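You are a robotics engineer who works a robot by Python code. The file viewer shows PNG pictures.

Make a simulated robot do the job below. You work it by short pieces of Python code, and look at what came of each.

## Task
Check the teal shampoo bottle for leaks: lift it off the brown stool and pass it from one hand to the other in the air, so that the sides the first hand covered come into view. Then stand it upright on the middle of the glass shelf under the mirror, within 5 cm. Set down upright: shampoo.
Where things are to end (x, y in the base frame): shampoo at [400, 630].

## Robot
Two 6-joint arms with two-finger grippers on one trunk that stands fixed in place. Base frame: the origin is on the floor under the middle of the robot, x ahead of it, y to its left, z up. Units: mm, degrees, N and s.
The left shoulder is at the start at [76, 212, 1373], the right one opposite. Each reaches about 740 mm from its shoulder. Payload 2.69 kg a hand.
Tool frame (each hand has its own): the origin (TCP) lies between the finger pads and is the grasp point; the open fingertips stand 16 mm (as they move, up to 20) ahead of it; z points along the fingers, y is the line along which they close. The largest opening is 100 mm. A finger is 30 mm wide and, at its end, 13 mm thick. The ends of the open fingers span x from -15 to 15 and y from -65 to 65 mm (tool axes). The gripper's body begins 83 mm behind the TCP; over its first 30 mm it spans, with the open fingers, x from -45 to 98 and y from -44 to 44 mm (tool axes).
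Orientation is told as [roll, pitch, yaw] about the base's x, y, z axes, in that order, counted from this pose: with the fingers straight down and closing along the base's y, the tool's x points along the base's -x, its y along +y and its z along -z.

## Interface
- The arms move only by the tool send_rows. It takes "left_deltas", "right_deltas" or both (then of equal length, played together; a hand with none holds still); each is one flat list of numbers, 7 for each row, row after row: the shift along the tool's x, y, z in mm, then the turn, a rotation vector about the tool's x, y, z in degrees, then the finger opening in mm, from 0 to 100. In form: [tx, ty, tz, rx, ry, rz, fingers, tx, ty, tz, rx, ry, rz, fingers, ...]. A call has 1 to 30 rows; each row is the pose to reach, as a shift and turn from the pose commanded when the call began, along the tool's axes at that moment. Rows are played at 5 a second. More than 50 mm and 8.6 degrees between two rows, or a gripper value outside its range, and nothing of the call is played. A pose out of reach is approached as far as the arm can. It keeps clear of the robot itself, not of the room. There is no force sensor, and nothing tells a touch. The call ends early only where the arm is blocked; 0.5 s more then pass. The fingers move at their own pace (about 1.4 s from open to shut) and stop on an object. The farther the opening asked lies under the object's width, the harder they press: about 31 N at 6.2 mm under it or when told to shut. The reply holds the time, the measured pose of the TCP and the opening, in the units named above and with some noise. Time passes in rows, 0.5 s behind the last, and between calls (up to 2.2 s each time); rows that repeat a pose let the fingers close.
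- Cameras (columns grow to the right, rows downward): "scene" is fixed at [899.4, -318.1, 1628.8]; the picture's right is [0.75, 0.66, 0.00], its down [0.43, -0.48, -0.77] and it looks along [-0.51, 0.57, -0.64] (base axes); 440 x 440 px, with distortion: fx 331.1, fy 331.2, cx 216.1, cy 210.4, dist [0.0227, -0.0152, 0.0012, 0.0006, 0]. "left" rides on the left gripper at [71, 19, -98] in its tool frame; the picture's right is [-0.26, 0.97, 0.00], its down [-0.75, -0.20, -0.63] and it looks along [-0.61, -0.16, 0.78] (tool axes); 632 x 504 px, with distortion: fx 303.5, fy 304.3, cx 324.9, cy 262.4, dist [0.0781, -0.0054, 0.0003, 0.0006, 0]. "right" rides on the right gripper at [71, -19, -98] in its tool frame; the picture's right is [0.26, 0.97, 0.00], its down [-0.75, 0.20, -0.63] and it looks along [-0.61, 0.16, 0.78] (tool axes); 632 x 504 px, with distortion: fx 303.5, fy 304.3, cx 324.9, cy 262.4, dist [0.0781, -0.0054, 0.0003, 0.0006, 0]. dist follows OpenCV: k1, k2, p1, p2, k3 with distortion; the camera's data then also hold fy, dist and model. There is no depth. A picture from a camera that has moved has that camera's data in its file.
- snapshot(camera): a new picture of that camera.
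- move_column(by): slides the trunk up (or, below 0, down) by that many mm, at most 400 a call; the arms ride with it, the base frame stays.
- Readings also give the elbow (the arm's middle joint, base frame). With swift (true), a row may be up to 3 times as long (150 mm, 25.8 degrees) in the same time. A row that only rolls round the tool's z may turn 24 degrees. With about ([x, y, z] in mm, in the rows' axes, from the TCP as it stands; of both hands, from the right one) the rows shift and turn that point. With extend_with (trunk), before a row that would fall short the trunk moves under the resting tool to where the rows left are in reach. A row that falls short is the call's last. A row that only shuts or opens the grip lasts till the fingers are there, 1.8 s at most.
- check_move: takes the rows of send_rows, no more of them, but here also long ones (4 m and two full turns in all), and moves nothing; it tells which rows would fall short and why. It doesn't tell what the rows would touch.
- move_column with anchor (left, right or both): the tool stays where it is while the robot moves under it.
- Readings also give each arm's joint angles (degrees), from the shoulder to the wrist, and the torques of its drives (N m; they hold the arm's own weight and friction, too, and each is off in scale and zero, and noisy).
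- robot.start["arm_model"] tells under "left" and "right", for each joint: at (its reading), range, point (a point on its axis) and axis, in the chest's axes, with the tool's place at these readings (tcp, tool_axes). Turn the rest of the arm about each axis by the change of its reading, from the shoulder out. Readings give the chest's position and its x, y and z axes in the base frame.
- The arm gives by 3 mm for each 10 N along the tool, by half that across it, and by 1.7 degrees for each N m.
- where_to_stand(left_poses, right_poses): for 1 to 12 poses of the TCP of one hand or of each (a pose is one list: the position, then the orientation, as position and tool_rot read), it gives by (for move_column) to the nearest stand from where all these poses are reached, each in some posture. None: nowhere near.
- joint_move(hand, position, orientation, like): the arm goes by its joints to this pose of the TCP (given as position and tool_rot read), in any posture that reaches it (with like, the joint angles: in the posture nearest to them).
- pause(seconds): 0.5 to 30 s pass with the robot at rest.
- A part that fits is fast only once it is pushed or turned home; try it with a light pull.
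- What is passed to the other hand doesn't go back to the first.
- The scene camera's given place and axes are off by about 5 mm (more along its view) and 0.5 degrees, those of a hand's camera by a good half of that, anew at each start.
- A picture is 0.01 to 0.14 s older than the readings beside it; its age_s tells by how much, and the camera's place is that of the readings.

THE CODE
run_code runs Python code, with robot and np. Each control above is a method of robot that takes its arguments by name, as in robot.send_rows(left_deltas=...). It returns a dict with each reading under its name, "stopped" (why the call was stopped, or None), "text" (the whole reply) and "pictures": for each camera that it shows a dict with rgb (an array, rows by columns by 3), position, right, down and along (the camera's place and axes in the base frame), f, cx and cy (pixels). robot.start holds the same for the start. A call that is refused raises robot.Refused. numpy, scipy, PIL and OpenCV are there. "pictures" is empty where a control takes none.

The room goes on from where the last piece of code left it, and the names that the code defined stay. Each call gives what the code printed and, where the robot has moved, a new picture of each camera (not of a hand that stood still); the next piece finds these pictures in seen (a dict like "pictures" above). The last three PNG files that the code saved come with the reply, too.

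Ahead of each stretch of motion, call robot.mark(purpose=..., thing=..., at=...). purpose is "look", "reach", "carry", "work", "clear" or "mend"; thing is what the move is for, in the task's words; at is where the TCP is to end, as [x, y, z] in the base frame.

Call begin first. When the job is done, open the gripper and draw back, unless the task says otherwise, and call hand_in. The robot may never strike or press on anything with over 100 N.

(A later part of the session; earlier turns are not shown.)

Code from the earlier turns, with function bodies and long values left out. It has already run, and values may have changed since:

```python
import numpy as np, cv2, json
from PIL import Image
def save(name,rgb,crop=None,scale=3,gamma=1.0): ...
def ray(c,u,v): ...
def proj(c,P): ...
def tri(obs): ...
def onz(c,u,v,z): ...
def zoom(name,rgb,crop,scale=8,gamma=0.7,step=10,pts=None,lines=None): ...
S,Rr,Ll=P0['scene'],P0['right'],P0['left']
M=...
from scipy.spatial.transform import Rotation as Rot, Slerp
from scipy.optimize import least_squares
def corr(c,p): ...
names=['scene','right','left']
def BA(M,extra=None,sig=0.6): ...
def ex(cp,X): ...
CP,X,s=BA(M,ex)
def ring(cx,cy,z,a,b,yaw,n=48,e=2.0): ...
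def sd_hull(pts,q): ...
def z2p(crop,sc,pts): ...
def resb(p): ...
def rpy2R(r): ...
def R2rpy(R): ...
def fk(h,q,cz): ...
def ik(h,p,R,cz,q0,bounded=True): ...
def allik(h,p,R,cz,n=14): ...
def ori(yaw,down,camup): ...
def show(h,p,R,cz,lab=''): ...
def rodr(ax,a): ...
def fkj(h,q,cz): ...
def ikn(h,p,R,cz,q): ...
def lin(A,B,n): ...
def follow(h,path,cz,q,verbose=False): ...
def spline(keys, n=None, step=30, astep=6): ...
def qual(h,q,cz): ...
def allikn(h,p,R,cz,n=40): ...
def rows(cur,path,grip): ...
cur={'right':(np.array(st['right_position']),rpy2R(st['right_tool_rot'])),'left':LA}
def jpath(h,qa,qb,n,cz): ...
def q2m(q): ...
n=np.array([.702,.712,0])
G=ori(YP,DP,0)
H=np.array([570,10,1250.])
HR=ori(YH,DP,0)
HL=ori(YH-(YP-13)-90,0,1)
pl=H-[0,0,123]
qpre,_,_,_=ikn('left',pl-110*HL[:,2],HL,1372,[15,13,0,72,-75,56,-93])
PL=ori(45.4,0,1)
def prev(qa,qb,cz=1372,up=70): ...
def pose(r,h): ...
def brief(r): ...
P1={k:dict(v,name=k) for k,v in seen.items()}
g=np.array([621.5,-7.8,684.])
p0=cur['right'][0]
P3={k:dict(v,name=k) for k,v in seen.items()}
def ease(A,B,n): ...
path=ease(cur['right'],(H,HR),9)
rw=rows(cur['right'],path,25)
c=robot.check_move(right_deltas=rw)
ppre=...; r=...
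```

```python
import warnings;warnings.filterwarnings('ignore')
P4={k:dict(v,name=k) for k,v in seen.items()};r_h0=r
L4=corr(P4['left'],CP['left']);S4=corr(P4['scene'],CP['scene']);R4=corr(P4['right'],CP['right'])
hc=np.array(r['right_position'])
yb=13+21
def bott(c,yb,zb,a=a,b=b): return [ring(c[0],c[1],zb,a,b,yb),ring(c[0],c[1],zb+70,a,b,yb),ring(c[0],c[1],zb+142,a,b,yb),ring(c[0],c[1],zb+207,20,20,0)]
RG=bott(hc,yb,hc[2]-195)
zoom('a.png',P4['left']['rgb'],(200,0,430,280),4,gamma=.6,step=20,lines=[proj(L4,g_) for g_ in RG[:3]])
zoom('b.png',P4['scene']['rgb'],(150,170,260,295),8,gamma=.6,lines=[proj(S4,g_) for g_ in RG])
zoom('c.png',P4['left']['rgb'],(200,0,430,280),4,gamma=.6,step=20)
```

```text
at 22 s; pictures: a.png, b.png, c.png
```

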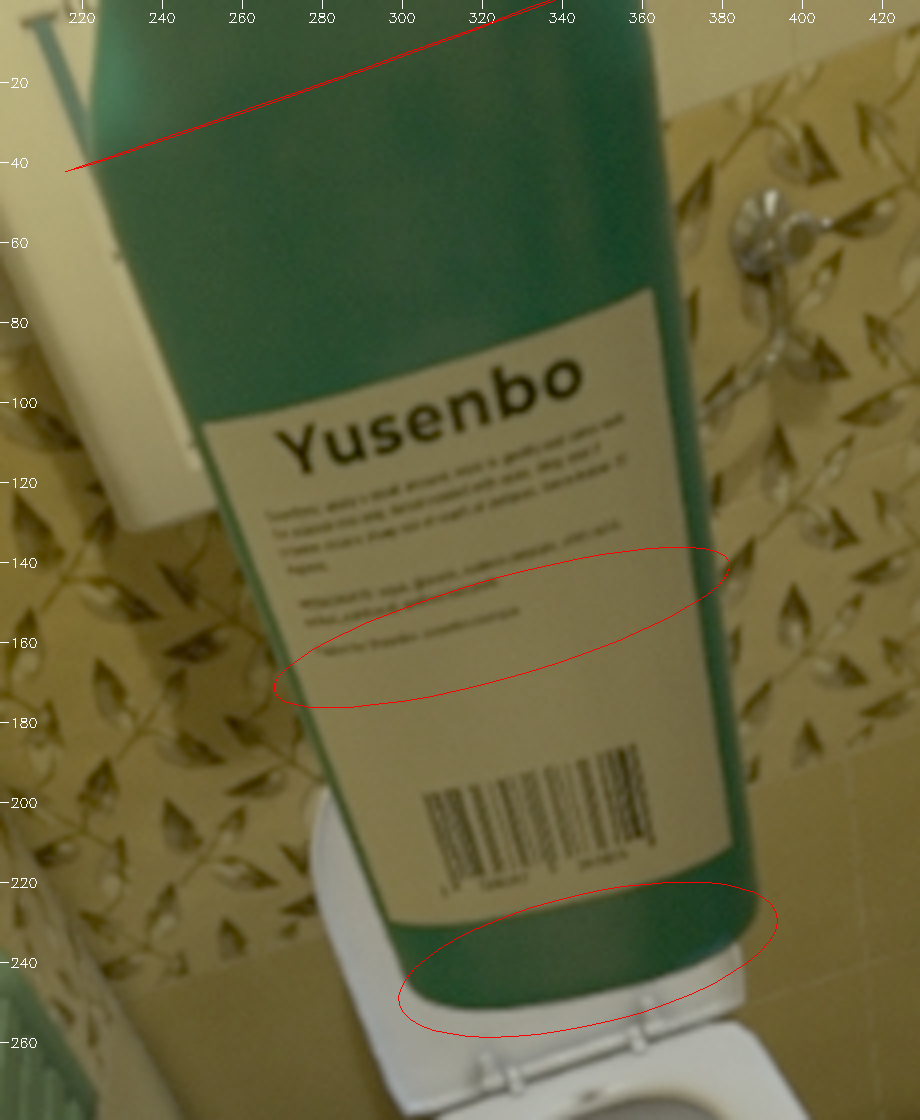

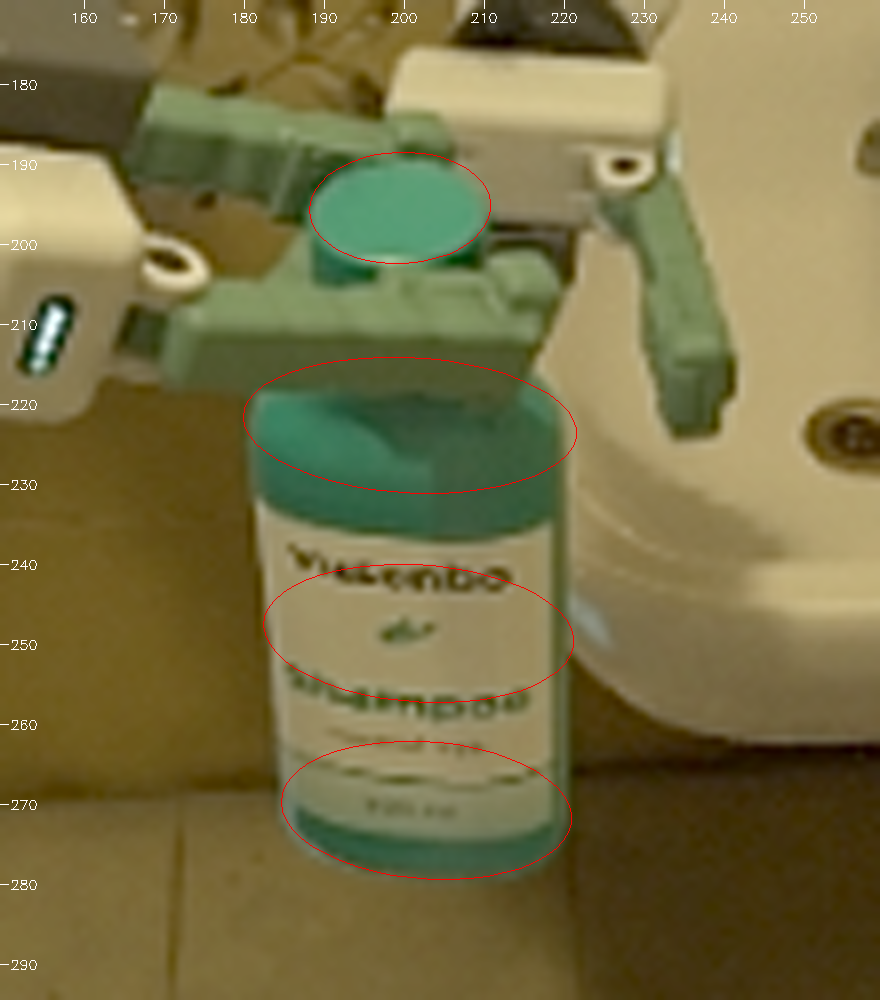

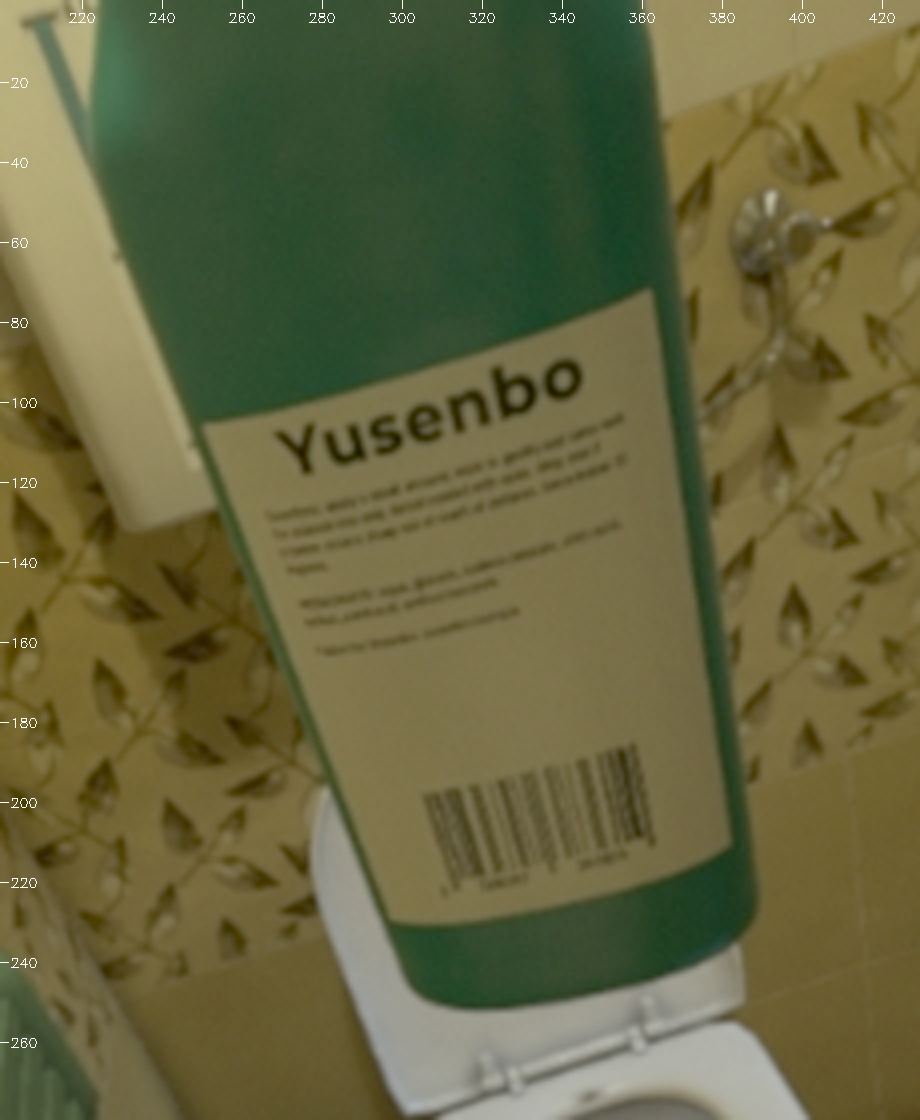

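```python
def edge_refine(rgb,pts,nrm_from,half=4):
    return pts
silL=z2p((200,0),4,[(104,200),(150,325),(200,450),(250,575),(300,710),(350,840),(385,935),(663,130),(680,280),(700,435),(720,600),(740,760),(753,870)])
botL=z2p((200,0),4,[(440,1004),(490,1009),(560,1002),(630,985),(690,963),(730,944)])
labL=z2p((200,0),4,[(202,424),(653,288),(731,846),(389,921)])
silS=z2p((150,170),8,[(251,450),(258,560),(267,680),(277,790),(567,450),(569,560),(570,680),(570,790)])
botS=z2p((150,170),8,[(330,858),(390,874),(450,880),(510,872),(550,855)])
capS4=z2p((150,170),8,[(312,210),(340,170),(400,156),(460,170),(488,208),(460,248),(400,262),(340,250)])
def bframe(p):
    Rb=Rot.from_euler('z',p[3],degrees=True).as_matrix()@Rot.from_euler('xy',p[4:6],degrees=True).as_matrix()
    return np.array(p[:3]),Rb   # origin = cap top centre
def resh(p):
    o,Rb=bframe(p);a_,b_,h_,lx,lz0,lz1=p[6:12];T=lambda Q:Q@Rb.T+o
    B=T(np.r_[ring(0,0,-h_+1.5,a_,b_,0),ring(0,0,-62,a_,b_,0)]);C=T(ring(0,0,0,19.7,19.7,0))
    r=list(sd_hull(proj(L4,B),silL+botL))+list(sd_hull(proj(S4,B),silS+botS))+list(sd_hull(proj(S4,C),capS4))
    ly=b_*np.sqrt(1-min(lx/a_,.99)**2)
    r+=list((proj(L4,T(np.array([[lx,ly,lz1],[-lx,ly,lz1],[-lx,ly,lz0],[lx,ly,lz0]])))-labL).ravel())
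    r+=list((o-(hc+[0,0,12]))/1.5)+[(b_-22.5)/1.5,p[4]/1.5,p[5]/1.5]
    return np.array(r)
sh=least_squares(resh,[*(hc+[0,0,12]),34,0,0,38,23,206,33,-190,-95],loss='soft_l1')
print(sh.x,np.abs(sh.fun).mean(),hc)
o,Rb=bframe(sh.x);hB=sh.x[8]
pc=o+Rb@[0,0,-hB+72];print('grip pt',pc,'in left tool',HL.T@(pc-ppre),'axes in tool',HL.T@Rb)
qL=np.array(r['left_joint angles'])
q,i=follow('left',lin(cur['left'],(pc,HL),3),1372,qL,True);print(i)
keys=[(pc,HL),(np.array([520,130,1150.]),ori(-40,0,1)),(np.array([450,330,1190.]),ori(0,0,1)),(np.array([350,520,1200.]),PL)]
q,i=follow('left',spline(keys,step=40,astep=7),1372,q,True);print(i)
```

```text
[ 568.34    8.22 1261.96   33.17   -1.04   -0.45   37.65   21.95  205.95   33.44 -185.33  -95.65] 0.3216988922910254 [ 568.7    9.4 1250. ]
grip pt [ 570.55    6.76 1128.03] in left tool [  1.03   1.36 112.99] axes in tool [[ 0.01 -0.02  1.  ]
 [-1.   -0.01  0.01]
 [ 0.01 -1.   -0.02]]
[ 529.   70. 1127.] [ 13.   7.   0. 103.  78. -55. 122.] 0.1 59 [ 166.  242. 1100.]
[ 550.   38. 1128.] [ 18.   2.   0.  97.  74. -54. 120.] 0.1 59 [ 186.  214. 1106.]
[ 571.    7. 1128.] [ 23.  -2.   0.  90.  71. -52. 118.] 0.1 57 [ 207.  190. 1116.]
{'err': np.float64(0.1), 'smin': 57, 'marg': 21, 'step': 7, 'trav': 66}
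[ 555.   42. 1134.] [ 17.  -0.   0. 100.  68. -52. 124.] 0.1 59 [ 181.  205. 1104.]
[ 540.   78. 1140.] [ 12.   2.   0. 108.  66. -50. 129.] 0.0 59 [ 157.  220. 1096.]
[ 526.  113. 1147.] [  7.   5.   0. 114.  63. -47. 134.] 0.0 58 [ 133.  237. 1091.]
[ 513.  149. 1154.] [  2.   8.   0. 120.  59. -44. 140.] 0.0 57 [ 110.  254. 1089.]
[ 501.  184. 1161.] [ -2.  11.   0. 125.  53. -39. 147.] 0.0 57 [  88.  267. 1089.]
[ 489.  219. 1169.] [ -5.  13.   0. 128.  44. -35. 156.] 0.0 59 [  68.  276. 1090.]
[ 478.  253. 1176.] [ -9.  14.   0. 130.  33. -32. 166.] 0.0 63 [  51.  282. 1092.]
[ 466.  287. 1183.] [-11.  15.   0. 131.  20. -29. 178.] 0.1 71 [  37.  287. 1095.]
[ 454.  319. 1188.] [-14.  17.   0. 130.   5. -26. 192.] 0.0 80 [  24.  296. 1099.]
[ 441.  351. 1193.] [-16.  20.   0. 128. -13. -24. 212.] 0.0 45 [  12.  311. 1106.]
[ 428.  381. 1196.] [-19.  26.   0. 124. -34. -24. 238.] 0.0 22 [  -1.  336. 1121.]
[ 413.  410. 1198.] [-21.  32.   0. 122. -46. -29. 255.] 0.1 25 [ -13.  361. 1138.]
[ 398.  438. 1199.] [-23.  36.   0. 121. -51. -36. 264.] 0.0 33 [ -20.  377. 1151.]
[ 382.  466. 1200.] [-25.  39.   0. 121. -53. -43. 269.] 0.1 42 [ -26.  388. 1163.]
[ 366.  493. 1200.] [-26.  42.   0. 120. -53. -50. 273.] 0.0 51 [ -29.  398. 1173.]
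[ 350.  520. 1200.] [-27.  44.   0. 119. -52. -57. 275.] 0.0 59 [ -29.  408. 1182.]
{'err': np.float64(0.1), 'smin': 22, 'marg': -103, 'step': 26, 'trav': 494}
at 22 s; pictures: none, as the robot has not moved
```

```python
YL=33.2-90
for d in (0,12,20,28):
    HL2=ori(YL,d,0);q0=qL.copy();q0[6]-=180
    q,i=follow('left',lin((ppre,ori(YL,0,0)),(pc-70*HL2[:,2],HL2),4)+lin((pc-70*HL2[:,2],HL2),(pc,HL2),3),1372,q0);print(d,'grasp',q.round(0),round(q2m(q),1),i)
    PL2=ori(45.4,d,0)
    for mid in ([450,330,1190.],[480,330,1190.]):
        keys=[(pc,HL2),(np.array([530,110,1140.]),ori(-42,d,0)),(np.array(mid),ori(0,d,0)),(np.array([360,560,1200.]),ori(40,d,0)),(np.array([400,630,1190.]),PL2)]
        q2,i=follow('left',spline(keys,step=40,astep=7)+lin(keys[-1],(np.array([400,630,1134.]),PL2),2),1372,q);print('    ',q2.round(0),i)
```

```text
0 grasp [ 23.  -2.   0.  90.  72. -53. -62.] 8.7 {'err': np.float64(0.0), 'smin': 57, 'marg': 21, 'step': 4, 'trav': 67}
     [-15.  50.   0.  78. -67. -37. 127.] {'err': np.float64(0.2), 'smin': 19, 'marg': 14, 'step': 34, 'trav': 657}
     [-15.  50.   0.  78. -67. -37. 127.] {'err': np.float64(0.1), 'smin': 23, 'marg': 19, 'step': 28, 'trav': 637}
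12 grasp [ 25.  -5.   0.  95.  53. -63. -48.] 6.0 {'err': np.float64(0.0), 'smin': 61, 'marg': 18, 'step': 7, 'trav': 121}
     [-16.  53.   0.  89. -37. -39. 101.] {'err': np.float64(0.2), 'smin': 29, 'marg': 7, 'step': 21, 'trav': 600}
     [-16.  53.   0.  89. -37. -39. 101.] {'err': np.float64(0.1), 'smin': 30, 'marg': 11, 'step': 19, 'trav': 585}
20 grasp [ 28.  -6.   0.  96.  44. -70. -42.] 4.5 {'err': np.float64(0.1), 'smin': 64, 'marg': 17, 'step': 10, 'trav': 159}
     [-90. 141.   0.  90. -17. -58. 194.] {'err': np.float64(9.6), 'smin': 4, 'marg': -24, 'step': 28, 'trav': 707}
     [-17.  57.   0.  96. -18. -44.  88.] {'err': np.float64(7.3), 'smin': 1, 'marg': 7, 'step': 25, 'trav': 655}
28 grasp [ 31.  -8.   0.  96.  36. -78. -38.] 3.4 {'err': np.float64(0.1), 'smin': 66, 'marg': 15, 'step': 13, 'trav': 193}
     [-17.  62.   0. 100.  -2. -49.  80.] {'err': np.float64(61.3), 'smin': 1, 'marg': 0, 'step': 34, 'trav': 682}
     [-17.  62.   0. 100.  -2. -49.  80.] {'err': np.float64(58.8), 'smin': 1, 'marg': 4, 'step': 34, 'trav': 641}
at 22 s; pictures: none, as the robot has not moved
```

```python
from scipy.optimize import minimize
DL=15;HL2=ori(YL,DL,0);PL2=ori(45.4,DL,0);q0=qL.copy();q0[6]-=180
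qg,i=follow('left',lin((ppre,ori(YL,0,0)),(pc-70*HL2[:,2],HL2),4)+lin((pc-70*HL2[:,2],HL2),(pc,HL2),3),1372,q0)
END=np.array([400,630,1190.])-70*n
def mk(x): return [(pc,HL2),(np.array(x[0:3]),ori(x[3],DL,0)),(np.array(x[4:7]),ori(x[7],DL,0)),(END,PL2)]
def cost(x):
    path=spline(mk(x),n=16);q=qg;c=0;pp=pc
    for p,R in path:
        q2,e,J,ps=ikn('left',p,R,1372,q);s_=np.linalg.svd(J)[1][-1]
        c+=np.sum((q2-q)**2)/100+e+max(0,40-s_)**2/20+max(0,q2[3]-132)**2+max(0,3-q2m(q2))**2+np.sum((p-pp)**2)/400
        need=np.interp(p@n,[540,600],[1100,1190]);c+=max(0,need-p[2])**2/20+max(0,p@n-670)**2/20
        q=q2;pp=p
    return c
x0=np.array([550,180,1160,-30,490,400,1190,15.])
sm=minimize(cost,x0,method='Nelder-Mead',options=dict(maxfev=500,initial_simplex=np.r_[[x0],x0+np.diag([25,25,15,10,25,25,15,10])]))
print(sm.x,sm.fun,cost(x0))
carry=spline(mk(sm.x),n=18)
print(follow('left',carry,1372,qg,True))
def rolled(R,deg): return R@Rot.from_euler('z',deg,degrees=True).as_matrix()
for sgn in (1,-1):
    print(sgn,follow('left',[(ppre,rolled(HL,sgn*20))],1372,qL)[0].round(0))
```

```text
[ 532.61  185.8  1157.26  -25.55  435.86  434.1  1191.42   19.76] 92.25082685590176 95.53420093429118
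[ 564.   40. 1133.] [ 22.  -4.   0. 103.  46. -65. -40.] 0.0 78 [ 202.  183. 1115.]
[ 558.   74. 1139.] [ 18.  -2.   0. 109.  42. -64. -35.] 0.0 78 [ 186.  194. 1107.]
[ 551.  107. 1144.] [ 15.  -0.   0. 114.  39. -62. -30.] 0.0 78 [ 171.  206. 1100.]
[ 544.  141. 1150.] [ 12.   2.   0. 119.  35. -61. -25.] 0.0 77 [ 158.  220. 1096.]
[ 536.  174. 1155.] [  9.   5.   0. 122.  31. -59. -19.] 0.0 77 [ 144.  234. 1093.]
[ 527.  207. 1161.] [  6.   8.   0. 125.  26. -57. -12.] 0.0 77 [ 131.  250. 1092.]
[ 517.  240. 1167.] [  4.  11.   0. 128.  21. -56.  -5.] 0.0 76 [ 118.  266. 1092.]
[ 506.  272. 1172.] [  1.  15.   0. 129.  16. -54.   2.] 0.0 76 [ 104.  284. 1094.]
[ 494.  305. 1177.] [ -1.  18.   0. 131.  10. -53.  11.] 0.0 75 [  91.  304. 1099.]
[ 481.  337. 1182.] [ -4.  23.   0. 131.   5. -52.  20.] 0.0 74 [  76.  324. 1106.]
[ 468.  368. 1186.] [ -7.  28.   0. 131.  -1. -51.  30.] 0.0 71 [  61.  347. 1117.]
[ 453.  400. 1189.] [-10.  33.   0. 130.  -7. -51.  41.] 0.0 65 [  45.  371. 1132.]
[ 438.  431. 1191.] [-14.  39.   0. 129. -12. -51.  52.] 0.0 59 [  29.  395. 1152.]
[ 421.  461. 1192.] [-18.  46.   0. 127. -17. -52.  64.] 0.0 53 [  13.  418. 1176.]
[ 404.  491. 1193.] [-22.  53.   0. 125. -21. -53.  77.] 0.1 48 [  -1.  438. 1205.]
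[ 387.  521. 1192.] [-27.  59.   0. 123. -24. -55.  88.] 0.0 44 [ -11.  455. 1237.]
[ 369.  551. 1191.] [-32.  66.   0. 120. -26. -57.  99.] 0.0 40 [ -17.  469. 1269.]
[ 351.  580. 1190.] [-36.  71.   0. 117. -26. -59. 109.] 0.0 36 [ -19.  479. 1300.]
(array([-36.3 ,  71.42,   0.  , 117.01, -25.73, -58.6 , 109.39]), {'err': np.float64(0.1), 'smin': 36, 'marg': 13, 'step': 12, 'trav': 442})
1 [  9.  13.   0. 107.  84. -54. 102.]
-1 [  9.  13.   0. 107.  84. -54. 142.]
at 22 s; pictures: none, as the robot has not moved
```

```python
pc=o+Rb@[0,0,-hB+78]
pm=pc-72*HL2[:,2]
def build(shift):
    path=[]
    for k in range(1,8):
        path.append((ppre+(pm-ppre)*(k/9 if shift else 0),rolled(HL,23.5*k)))
    path+=lin(path[-1],(pm,HL2),3)
    path+=[(pm+(pc-pm)*t,HL2) for t in (.35,.7,.92,1,1)]
    return path
path=build(True);gr=[100]*(len(path)-1)+[60]
print(follow('left',path,1372,qL)[0].round(0))
full=path+spline([(pc,HL2)]+mk(sm.x)[1:],n=10)+[(np.array([400,630,1190.]),PL2),(np.array([400,630,1140.]),PL2)]
c=robot.check_move(left_deltas=rows(cur['left'],full,100));print(c['text'])
if 'every row is in reach' in c['text']:
    robot.mark(purpose='reach',thing='teal shampoo bottle',at=[float(v) for v in pc])
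    try: r=robot.send_rows(left_deltas=rows(cur['left'],path,gr))
    except robot.Refused as e:
        print('refused',e);path=build(False);r=robot.send_rows(left_deltas=rows(cur['left'],path,gr))
    brief(r);cur['left']=path[-1];print(pc)
```

```text
[ 26.  -5.   0.  96.  49. -66. -45.]
left hand would fall short: row 10, 11, 12, 13, 14, 15, 16 (row 10: joint 6 at its end (1 is at the shoulder); short by 2.0 mm and 141.0 degrees; another posture of the arm reaches the last pose; with extend_with the robot looks for a place from which the rows are in reach)
at 22 s; pictures: scene
```

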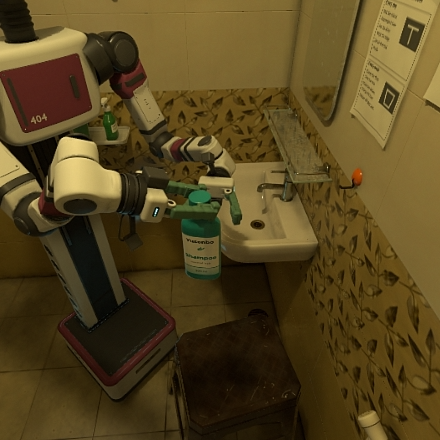

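```python
def rows(cur,path,grip):
    p0,Rc_=cur;out=[];prev_=np.zeros(3)
    if np.isscalar(grip): grip=[grip]*len(path)
    for (p,R),w in zip(path,grip):
        rv=Rot.from_matrix(Rc_.T@R).as_rotvec(degrees=True);m=np.linalg.norm(rv)
        if m>1e-6:
            alt=rv*(1-360/m)
            if np.linalg.norm(alt-prev_)<np.linalg.norm(rv-prev_): rv=alt
        prev_=rv
        out+=list(Rc_.T@(np.array(p)-p0))+list(rv)+[w]
    return [float(x) for x in out]
print(np.array(rows(cur['left'],path,gr)).reshape(-1,7))
c=robot.check_move(left_deltas=rows(cur['left'],full,100));print(c['text'])
```

```text
[[  2.85   0.05   4.82  -0.    -0.    23.5  100.  ]
 [  5.7    0.1    9.63   0.     0.    47.   100.  ]
 [  8.55   0.14  14.45   0.    -0.    70.5  100.  ]
 [ 11.41   0.19  19.26   0.     0.    94.   100.  ]
 [ 14.26   0.24  24.08   0.    -0.   117.5  100.  ]
 [ 17.11   0.29  28.89  -0.    -0.   141.   100.  ]
 [ 19.96   0.34  33.71   0.    -0.   164.5  100.  ]
 [ 21.86   0.37  36.92  -7.45   0.4  169.52 100.  ]
 [ 23.76   0.4   40.13 -15.28   0.81 174.22 100.  ]
 [ 25.66   0.43  43.34 -23.51   1.25 178.56 100.  ]
 [ 19.14   0.77  67.68 -23.51   1.25 178.56 100.  ]
 [ 12.62   1.11  92.02 -23.51   1.25 178.56 100.  ]
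 [  8.52   1.32 107.31 -23.51   1.25 178.56 100.  ]
 [  7.03   1.4  112.88 -23.51   1.25 178.56 100.  ]
 [  7.03   1.4  112.88 -23.51   1.25 178.56  60.  ]]
every row is in reach
at 22 s; pictures: scene
```

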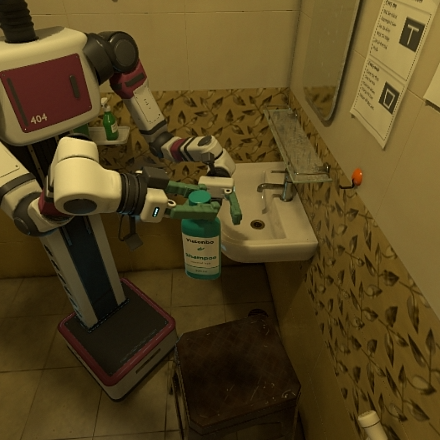

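```python
robot.mark(purpose='reach',thing='teal shampoo bottle',at=[float(v) for v in pc])
try: r=robot.send_rows(left_deltas=rows(cur['left'],path,gr))
except robot.Refused as e:
    print('refused',e);path=build(False);r=robot.send_rows(left_deltas=rows(cur['left'],path,gr))
brief(r);cur['left']=path[-1];print(pc,R2rpy(HL2))
```

```text
refused row 1 steps farther than a row can; nothing moved
time: 26.8
left_position: [571.3, 6.6, 1134.5]
left_tool_rot: [-0.8, -75.1, -56.2]
left_grip_width: 78.0
left_joint angles: [26.3, -5.4, 0.0, 96.7, 49.2, -66.2, -44.5]
left_joint torques: [15.03, -0.14, 0.1, 5.06, 0.06, 0.96, -0.04]
left_elbow: [222.3, 174.3, 1124.6]
right_position: [568.7, 9.6, 1250.3]
right_tool_rot: [-0.3, -65.2, 66.1]
right_grip_width: 39.1
right_joint angles: [44.9, -1.1, 0.0, 101.7, 48.6, -88.8, -25.8]
right_joint torques: [13.6, 1.41, 0.91, 3.77, 0.1, 0.84, 0.05]
right_elbow: [296.7, -175.5, 1184.0]
left joints allow a turn about the tool's z of: [120.0, -210.0]
trunk travel left (down, up): [-930.0, 10.0]
chest position: [0.2, -0.7, 1371.8]
chest axes: [[1.0, 0.0, -0.0007], [0.0, 1.0, 0.0], [0.0007, 0.0, 1.0]]
[ 570.45    6.83 1134.03] [ -0.  -75.  -56.8]
at 27 s; pictures: scene, left
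```

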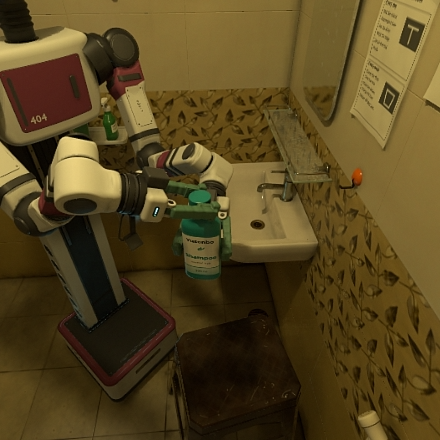

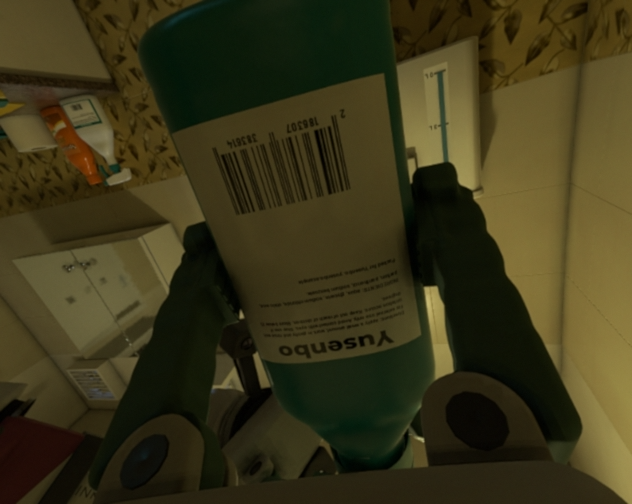

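```python
P5={k:dict(v,name=k) for k,v in seen.items()};r_h1=r
back=H-105*HR[:,2]+[0,-25,-25]
path=[(H,HR)]+[(H-12*HR[:,2],HR),(H-42*HR[:,2],HR),(H-75*HR[:,2]+[0,-8,-8],HR),(H-97*HR[:,2]+[0,-20,-20],HR),(back,HR)]
gr=[72,78,86,94,100,100]
print(follow('right',path,1372,r['right_joint angles'])[0].round(0))
rw=rows(cur['right'],path,gr);c=robot.check_move(right_deltas=rw);print(c['text'])
if 'every row is in reach' in c['text']:
    robot.mark(purpose='clear',thing='teal shampoo bottle',at=[float(v) for v in back])
    r=robot.send_rows(right_deltas=rw);brief(r);cur['right']=path[-1]
    P6={k:dict(v,name=k) for k,v in robot.snapshot(camera='left')['pictures'].items()}
    save('a.png',P6['left']['rgb'],scale=2,gamma=.6)
```

```text
[ 37.  25.   0. 115.  73. -85. -17.]
every row is in reach
time: 29.1
left_position: [571.5, 7.3, 1133.0]
left_tool_rot: [-0.3, -75.0, -56.6]
left_grip_width: 78.0
left_joint angles: [26.3, -5.3, 0.0, 96.6, 49.1, -66.2, -44.6]
left_joint torques: [16.88, -1.91, 0.09, 5.9, 0.51, 1.16, 0.01]
left_elbow: [222.3, 174.3, 1124.6]
right_position: [531.0, -103.3, 1268.6]
right_tool_rot: [0.5, -65.1, 65.6]
right_grip_width: 100.0
right_joint angles: [37.0, 25.4, 0.0, 115.7, 73.8, -84.9, -16.8]
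right_joint torques: [11.55, 6.3, 0.92, 1.71, -0.29, 0.8, -0.2]
right_elbow: [274.1, -315.0, 1187.9]
right joints allow a turn about the tool's z of: [180.0, -150.0]
trunk travel left (down, up): [-930.0, 10.0]
chest position: [0.1, -0.5, 1371.8]
chest axes: [[1.0, -0.0002, -0.0007], [0.0002, 1.0, -0.0001], [0.0007, 0.0001, 1.0]]
at 29 s; pictures: scene, right, a.png
```

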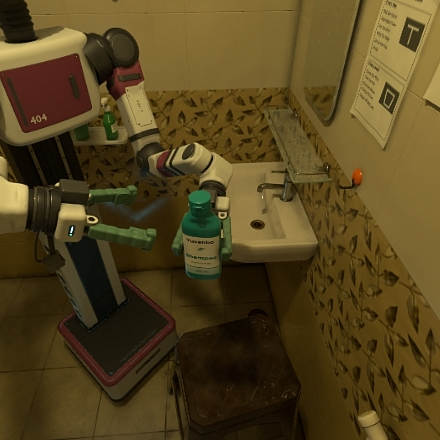

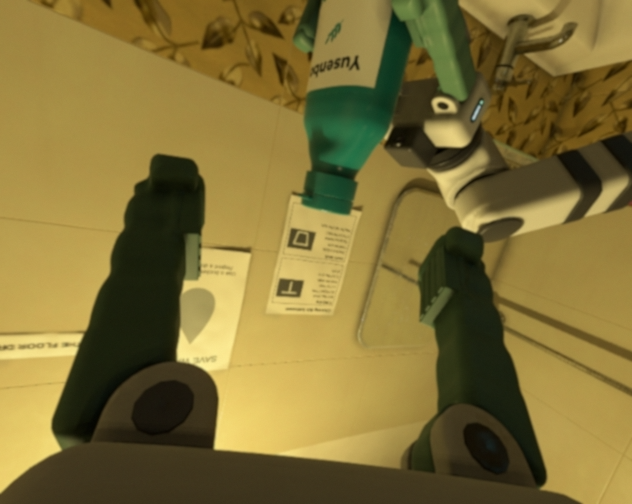

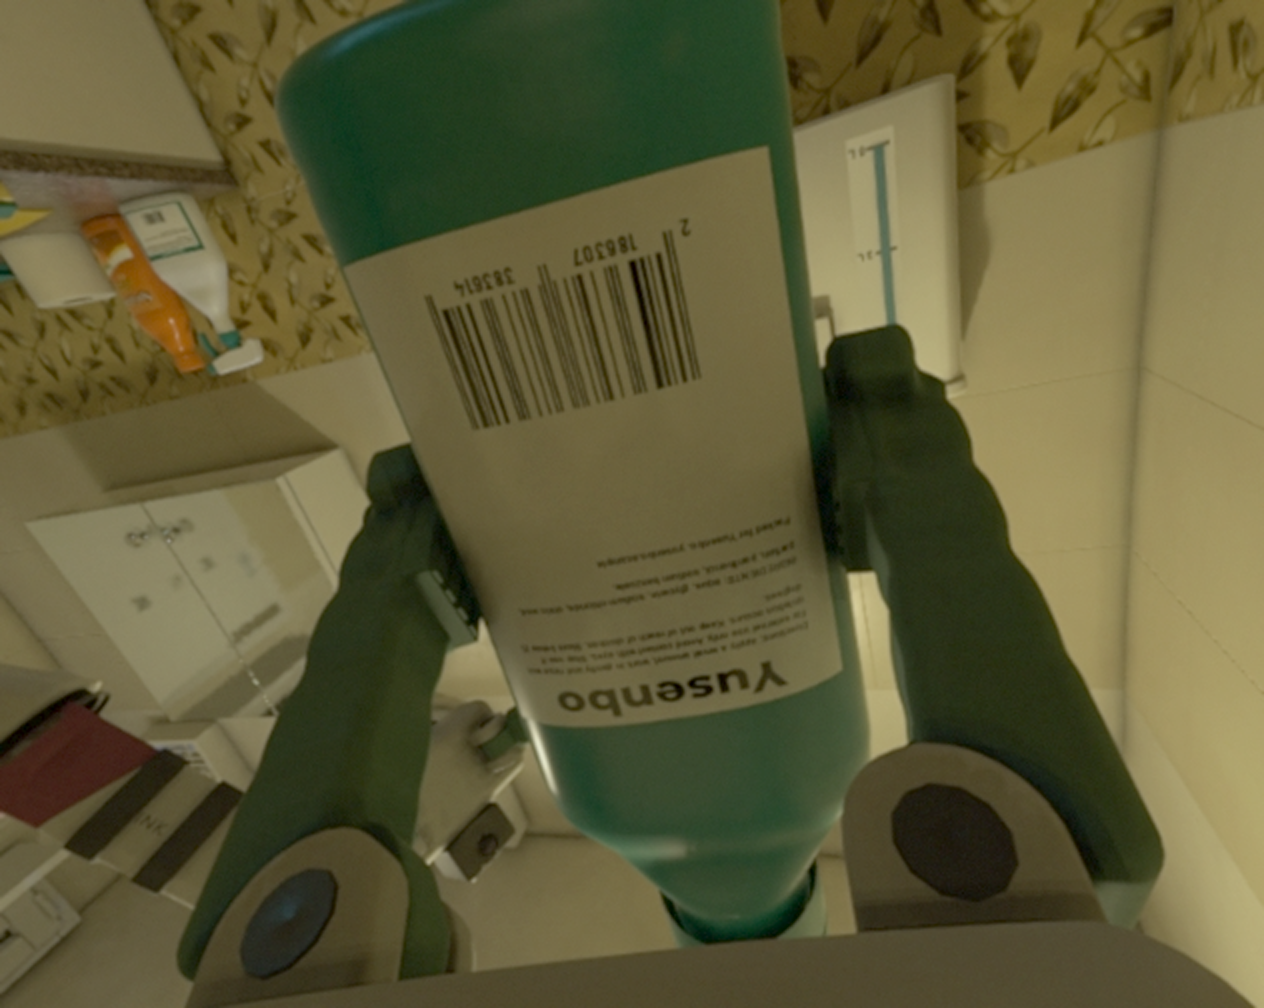

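```python
P6.update({k:dict(v,name=k) for k,v in seen.items() if k!='left'});r_h2=r
A_=cv2.resize(P6['right']['rgb'][0:230,280:430],None,fx=4,fy=4,interpolation=cv2.INTER_CUBIC)[::-1,::-1]
B_=cv2.resize(P6['scene']['rgb'][175:290,160:245],None,fx=8,fy=8,interpolation=cv2.INTER_CUBIC)
Image.fromarray((255*(np.concatenate([A_,B_],1)/255.)**.65).astype(np.uint8)).save('a.png')
zoom('b.png',P3['right']['rgb'],(460,250,632,400),7,gamma=.7)
zoom('c.png',P4['right']['rgb'],(420,0,632,260),5,gamma=.7,step=20)
```

```text
at 29 s; pictures: a.png, b.png, c.png
```

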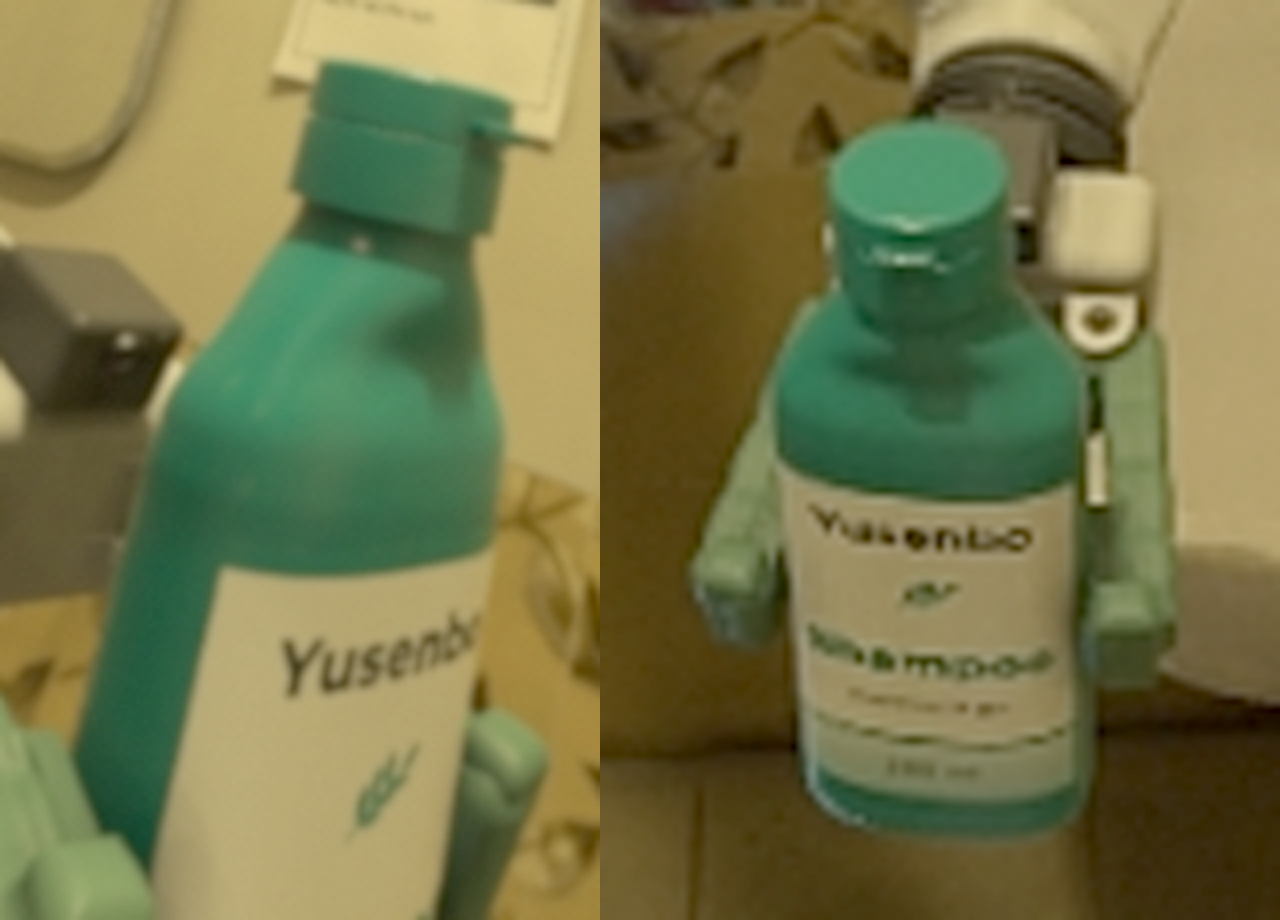

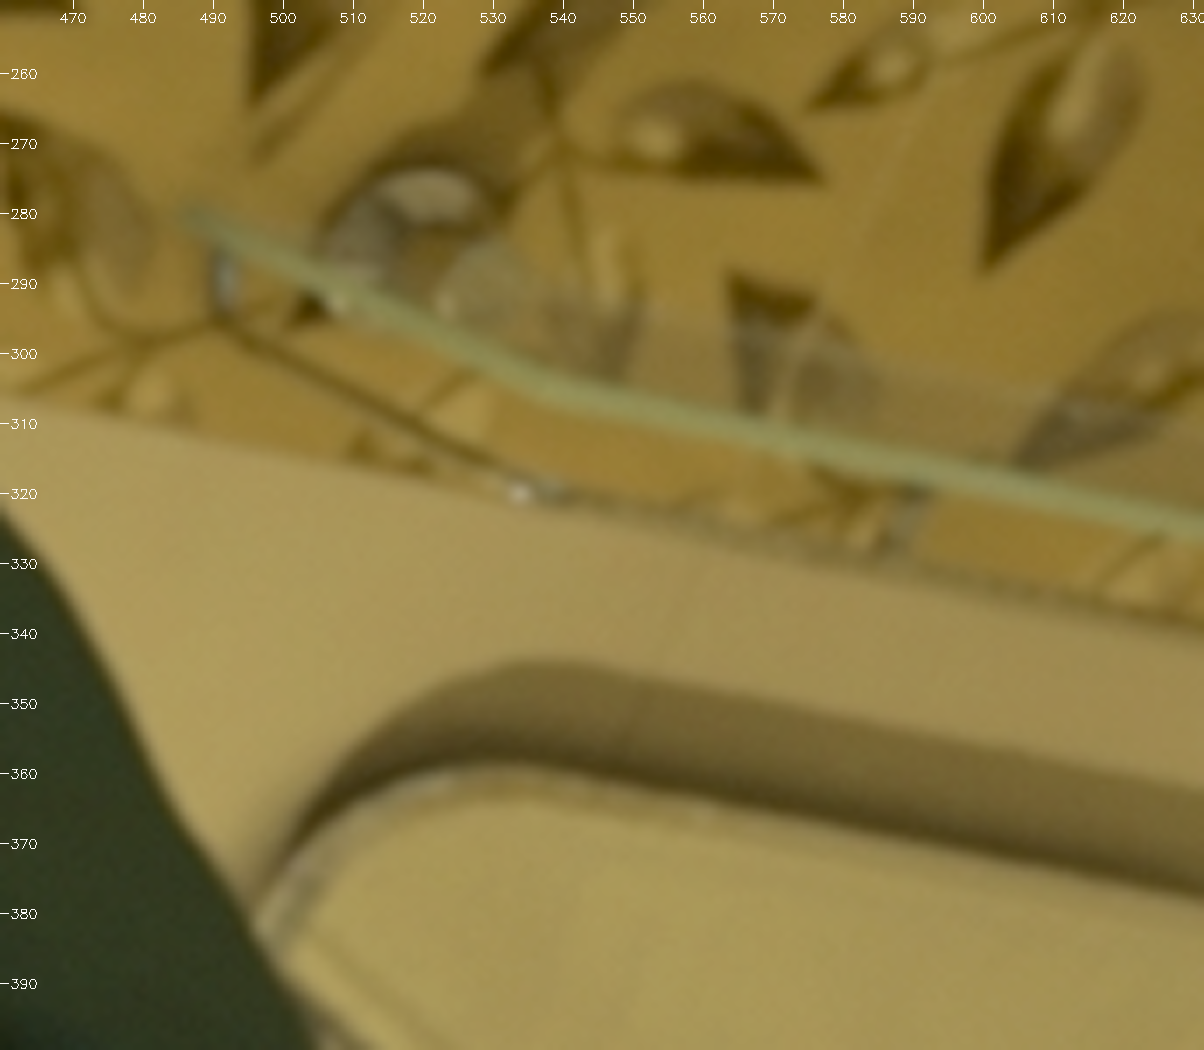

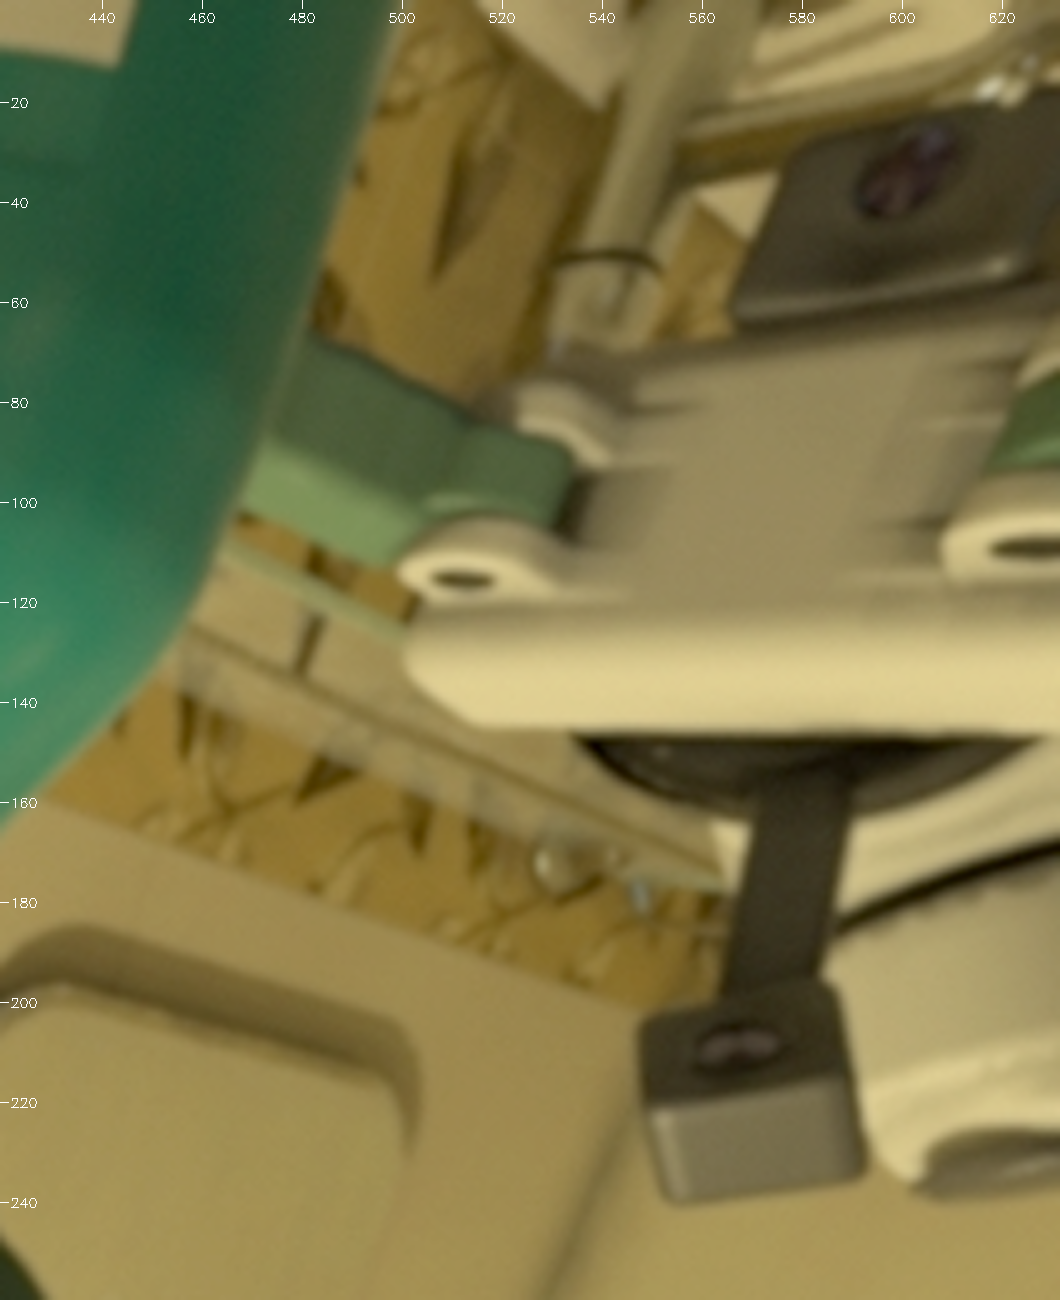

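```python
def dline(c,A,B,pts):
    L=proj(c,np.linspace(A,B,60));out=[]
    for q in np.array(pts,float):
        i=min(np.argmin(np.linalg.norm(L-q,axis=1)),58);d=L[i+1]-L[i];d/=np.linalg.norm(d);e=q-L[i];out.append(d[0]*e[1]-d[1]*e[0])
    return out
R3r,R4r=P3['right'],P4['right']
EO={'front':[(S,z2p((240,90),8,[(200,185),(300,440),(425,728)])),(Ll,z2p((480,60),5,[(195,728),(500,460),(750,243)])),(R3r,z2p((460,250),7,[(600,400),(900,466),(1190,523)])),(R4r,z2p((420,0),5,[(240,555),(390,630)]))],
    'rail':[(S,z2p((240,90),8,[(250,235),(330,420),(410,610)])),(Ll,z2p((480,60),5,[(210,820),(480,585),(750,372)])),(R3r,z2p((460,250),7,[(620,512),(1000,590),(1190,628)])),(R4r,z2p((420,0),5,[(200,633),(450,745),(700,860)]))],
    'back':[(S,z2p((240,90),8,[(480,270),(560,405),(640,535)])),(Ll,z2p((480,60),5,[(335,1012),(740,708)])),(R3r,z2p((460,250),7,[(700,315),(1000,385)]))]}
PO={'nf':[(S,293.3,181.8),(R3r,536.5,304.5)],'nb':[(S,331,179.3),(R3r,486,280)],'ff':[(S,262.8,109.3)],'fb':[(S,290,109)]}
keys=list(M);X0=np.array([X[k] for k in keys])
def shelf(p):
    z,nf,nb,t0,t1,ang,zr,nr=p;N=np.array([np.cos(np.radians(ang)),np.sin(np.radians(ang)),0]);T=np.array([-N[1],N[0],0])
    f=lambda a_,t_,z_:N*a_+T*t_+[0,0,z_]
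    return dict(nf=f(nf,t0,z),nb=f(nb,t0,z),ff=f(nf,t1,z),fb=f(nb,t1,z),front=(f(nf,t0,z),f(nf,t1,z)),back=(f(nb,t0,z),f(nb,t1,z)),rail=(f(nr,t0,zr),f(nr,t1,zr)))
def res2(x):
    cp={n_:x[6*i:6*i+6] for i,n_ in enumerate(names)};sp=shelf(x[18:26]);X_=dict(zip(keys,x[26:].reshape(-1,3)));r=[]
    C=lambda c:corr(c,cp[c['name']])
    r+=list(cp['scene']/np.array([4,4,7,.4,.4,.4]))
    for n_ in ('right','left'): r+=list(cp[n_]/np.array([2,2,3,.25,.25,.25]))
    for k in keys:
        for c,u,v in M[k]: r+=list((proj(C(c),X_[k])[0]-[u,v])/.6)
    r+=list(ex(cp,X_))
    for k,v in EO.items():
        for c,pts in v: r+=list(np.array(dline(C(c),*sp[k],pts))/.8)
    for k,v in PO.items():
        for c,u,w in v: r+=list((proj(C(c),sp[k])[0]-[u,w])/.8)
    # cap top seen by the scene camera while held, and by the right camera before the grasp
    r+=list((proj(C(P4['scene']),hc+[0,0,11.5])[0]-[199.6,195.6])/.8)
    r+=list((proj(C(P1['right']),X_['cap'])[0]-[320.3,179.8])/1.5)
    r+=list((proj(C(P1['left']),X_['cap'])[0]-[235,320.8])/.8)
    return np.array(r)
s2=least_squares(res2,np.r_[CP['scene'],CP['right'],CP['left'],[1060,680,792,-95,410,45.4,1085,690],X0.ravel()],loss='soft_l1',max_nfev=25)
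print(s2.cost,s2.x[:18].reshape(3,6),s2.x[18:26]);cov=np.linalg.inv(s2.jac.T@s2.jac);print(np.sqrt(np.diag(cov))[18:26])
sp=shelf(s2.x[18:26]);print('centre',(sp['nf']+sp['fb'])/2)
X2=dict(zip(keys,s2.x[26:].reshape(-1,3)));print(X2['cap'],X2['scr3'],X2['lever'])
CP2={n_:s2.x[6*i:6*i+6] for i,n_ in enumerate(names)}
```

```text
19.157965176167256 [[-1.54  4.11  5.14 -0.45  0.2   0.22]
 [-0.25  0.9  -6.09 -0.13  0.12 -0.05]
 [ 3.12  0.94 -0.54 -0.03  0.19  0.11]] [1064.23  680.19  794.59  -97.93  401.3    45.44 1087.03  684.64]
[ 1.69  1.91  2.5   4.5  10.91  0.32  1.75  2.01]
centre [ 409.37  631.8  1064.23]
[620.82  -6.62 695.33] [715.92 119.77 491.29] [370.38 583.49 937.31]
at 29 s; pictures: none, as the robot has not moved
```

```python
L6=corr(P6['left'],CP2['left']);S6=corr(P6['scene'],CP2['scene']);R6=corr(P6['right'],CP2['right']);L4=corr(P4['left'],CP2['left']);S4=corr(P4['scene'],CP2['scene'])
sil6=z2p((0,0),2,[(292,150),(343,268),(415,445),(490,640),(540,770),(782,50),(797,180),(818,335),(850,600),(865,710)])
bot6=z2p((0,0),2,[(295,65),(330,38),(380,13)])
lab6=z2p((0,0),2,[(345,267),(768,147),(842,672)])
def rz(x,y): return (280+(599-x+.5)/4-.5,(919-y+.5)/4-.5)
silR6=[rz(*p) for p in [(152,460),(118,590),(82,735),(500,470),(488,580),(474,690)]]
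capR6=[rz(*p) for p in [(322,64),(515,98)]]
def sz(x,y): return (160+(x-600+.5)/8-.5,175+(y+.5)/8-.5)
capS6=[sz(*p) for p in [(830,175),(860,135),(920,120),(980,135),(1008,175),(980,212),(915,226),(855,210)]]
botS6=[sz(*p) for p in [(830,812),(890,834),(960,841),(1030,833),(1075,810)]]
silS6=[sz(*p) for p in [(777,410),(787,550),(800,740),(1087,400),(1092,550),(1094,740)]]
def res3(p):
    a_,b_,h_,lx,lz0,lz1=p[12:18];r=[]
    ly=b_*np.sqrt(1-min(lx/a_,.99)**2);lab=np.array([[lx,ly,lz1],[-lx,ly,lz1],[-lx,ly,lz0],[lx,ly,lz0]])
    B0=np.r_[ring(0,0,-h_+1.5,a_,b_,0),ring(0,0,-62,a_,b_,0)];C0=ring(0,0,0,19.7,19.7,0)
    o,Rb=bframe(p[:6]);T=lambda Q:Q@Rb.T+o
    r+=list(sd_hull(proj(L4,T(B0)),silL+botL))+list(sd_hull(proj(S4,T(B0)),silS+botS))+list(sd_hull(proj(S4,T(C0)),capS4))+list((proj(L4,T(lab))-labL).ravel())
    r+=list((o-(hc+[0,0,11.5]))/1.5)
    o,Rb=bframe(p[6:12])
    r+=list(sd_hull(proj(L6,T(B0)),sil6+bot6)/2)+list((proj(L6,T(lab))[[2,3,0]]-lab6).ravel()/2)
    r+=list(sd_hull(proj(R6,T(B0)),silR6))+list(sd_hull(proj(R6,T(C0)),capR6))+list(sd_hull(proj(S6,T(B0)),silS6+botS6))+list(sd_hull(proj(S6,T(C0)),capS6))
    r+=[(a_-39)/1]
    return np.array(r)
x0=np.r_[sh.x[:6],sh.x[:6],sh.x[6:]];print(res3(x0).round(0))
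s3=least_squares(res3,x0,loss='soft_l1');print(s3.x[:6],s3.x[6:12],s3.x[12:],np.abs(s3.fun).mean());print(s3.fun.round(1))
o6,Rb6=bframe(s3.x[6:12]);pL,RL=pose(r_h2,'left');base6=o6-Rb6[:,2]*s3.x[14]
print('base',base6,'rel TCP',base6-pL,'axis',Rb6[:,2])
```

```text
[ -3.  -2.  -2.  -2.  -2.  -1.  -1.   3.   3.   3.   2.   2.   1.   1.   1.   1.   1.   2.   3.  -0.   0.   1.   1.   1.   1.   1.   1.  -0.  -1.  -0.  -0.
   0.  -1.  -0.   0.   0.   1.   1.  -0.  -1.  -2.  -1.  -3.  -1.  -2.  -1.  -1.  -1.  -0.  -1.   0.  -1.  -1.  -1.   0.   1.   1.   0.   1.  -0.   0.  -7.
  -7.  -7.  -5. -11.  -2. -13.  -1.  -9.   2.   2.   2.   0.   2.   3.   2.  -0.  -1.  -1.   0.   1.   1.   2.   0.  -0.  -0.   0.   0.  -1.  -1.  -0.  -0.
   1.   1.   0.  -0.  -1.]
[ 565.02   10.21 1258.58   33.13   -1.67   -0.5 ] [ 567.51    9.85 1261.06   33.62   -1.6    -0.64] [  37.42   25.65  201.03   32.46 -178.25  -91.84] 0.6907901548481491
[-0.9 -0.2 -0.5 -0.8 -0.1  0.1  0.6  0.3 -0.1  0.  -0.2 -0.2 -0.4  0.1 -0.6 -1.3 -1.4 -0.7  0.8 -0.7 -0.2  0.1  0.2  1.5  1.8  1.9  1.9 -0.6 -0.9 -0.4  0.4
  1.5 -1.5 -0.   0.5  1.   1.5  0.7 -0.2 -0.9 -0.2 -0.5 -1.1  0.  -1.  -2.4 -0.2 -2.6 -2.5  0.5 -1.9  0.  -0.7 -0.8  0.1  0.7 -0.3 -0.6 -0.3 -0.7 -0.4  0.1
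  0.5  0.2  0.1 -0.5 -0.4 -0.8 -0.5 -3.1 -0.1  0.2  0.2 -1.2  0.2  1.1  0.5  0.5 -0.6 -0.2  0.5  0.5  1.1  1.4  0.6 -0.1 -0.3  0.2  0.8 -0.5 -0.6 -0.4 -0.4
  0.7  1.   0.6  0.  -1.6]
base [ 572.5     6.42 1060.12] rel TCP [  1.    -0.88 -72.88] axis [-0.02  0.02  1.  ]
at 29 s; pictures: none, as the robot has not moved
```

```python
def res4(p):
    global L4,L6,S4,S6,R6
    L4=corr(P4['left'],p[18:24]);L6=corr(P6['left'],p[18:24]);R6=corr(P6['right'],p[24:30]);S4=corr(P4['scene'],p[30:36]);S6=corr(P6['scene'],p[30:36])
    return np.r_[res3(p[:18]),(p[18:24]-CP2['left']*.5)/[2,2,2.5,.2,.2,.2],(p[24:30]-CP2['right']*.5)/[2,2,2.5,.2,.2,.2],(p[30:36]-CP2['scene'])/[2,2,3,.1,.1,.1],(p[14]-204.5)/2.5]
s4=least_squares(res4,np.r_[s3.x,CP2['left'],CP2['right'],CP2['scene']],loss='soft_l1');print(s4.x.reshape(-1,6),np.abs(s4.fun).mean())
o6,Rb6=bframe(s4.x[6:12]);base6=o6-Rb6[:,2]*s4.x[14]
print('base',base6,'rel TCP',base6-pL,'axis',Rb6[:,2]*57.3)
print('cmd-vs-measured rot',Rot.from_matrix(RL@HL2.T).as_rotvec(degrees=True))
```

```text
[[ 567.59    8.29 1261.19   33.85   -1.8    -0.48]
 [ 566.25    9.49 1258.87   34.63   -1.59   -0.66]
 [  37.99   24.    203.35   33.28 -179.92  -91.19]
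 [   1.79   -1.66   -2.89    0.03    0.13   -0.09]
 [   1.4    -1.07   -2.12   -0.04    0.11    0.02]
 [  -3.1     4.53    4.13   -0.48    0.18    0.22]] 0.4282083642937311
base [ 571.39    6.17 1055.61] rel TCP [ -0.11  -1.13 -77.39] axis [-1.45  0.94 57.27]
cmd-vs-measured rot [-0.04  0.06 -0.09]
at 29 s; pictures: none, as the robot has not moved
```

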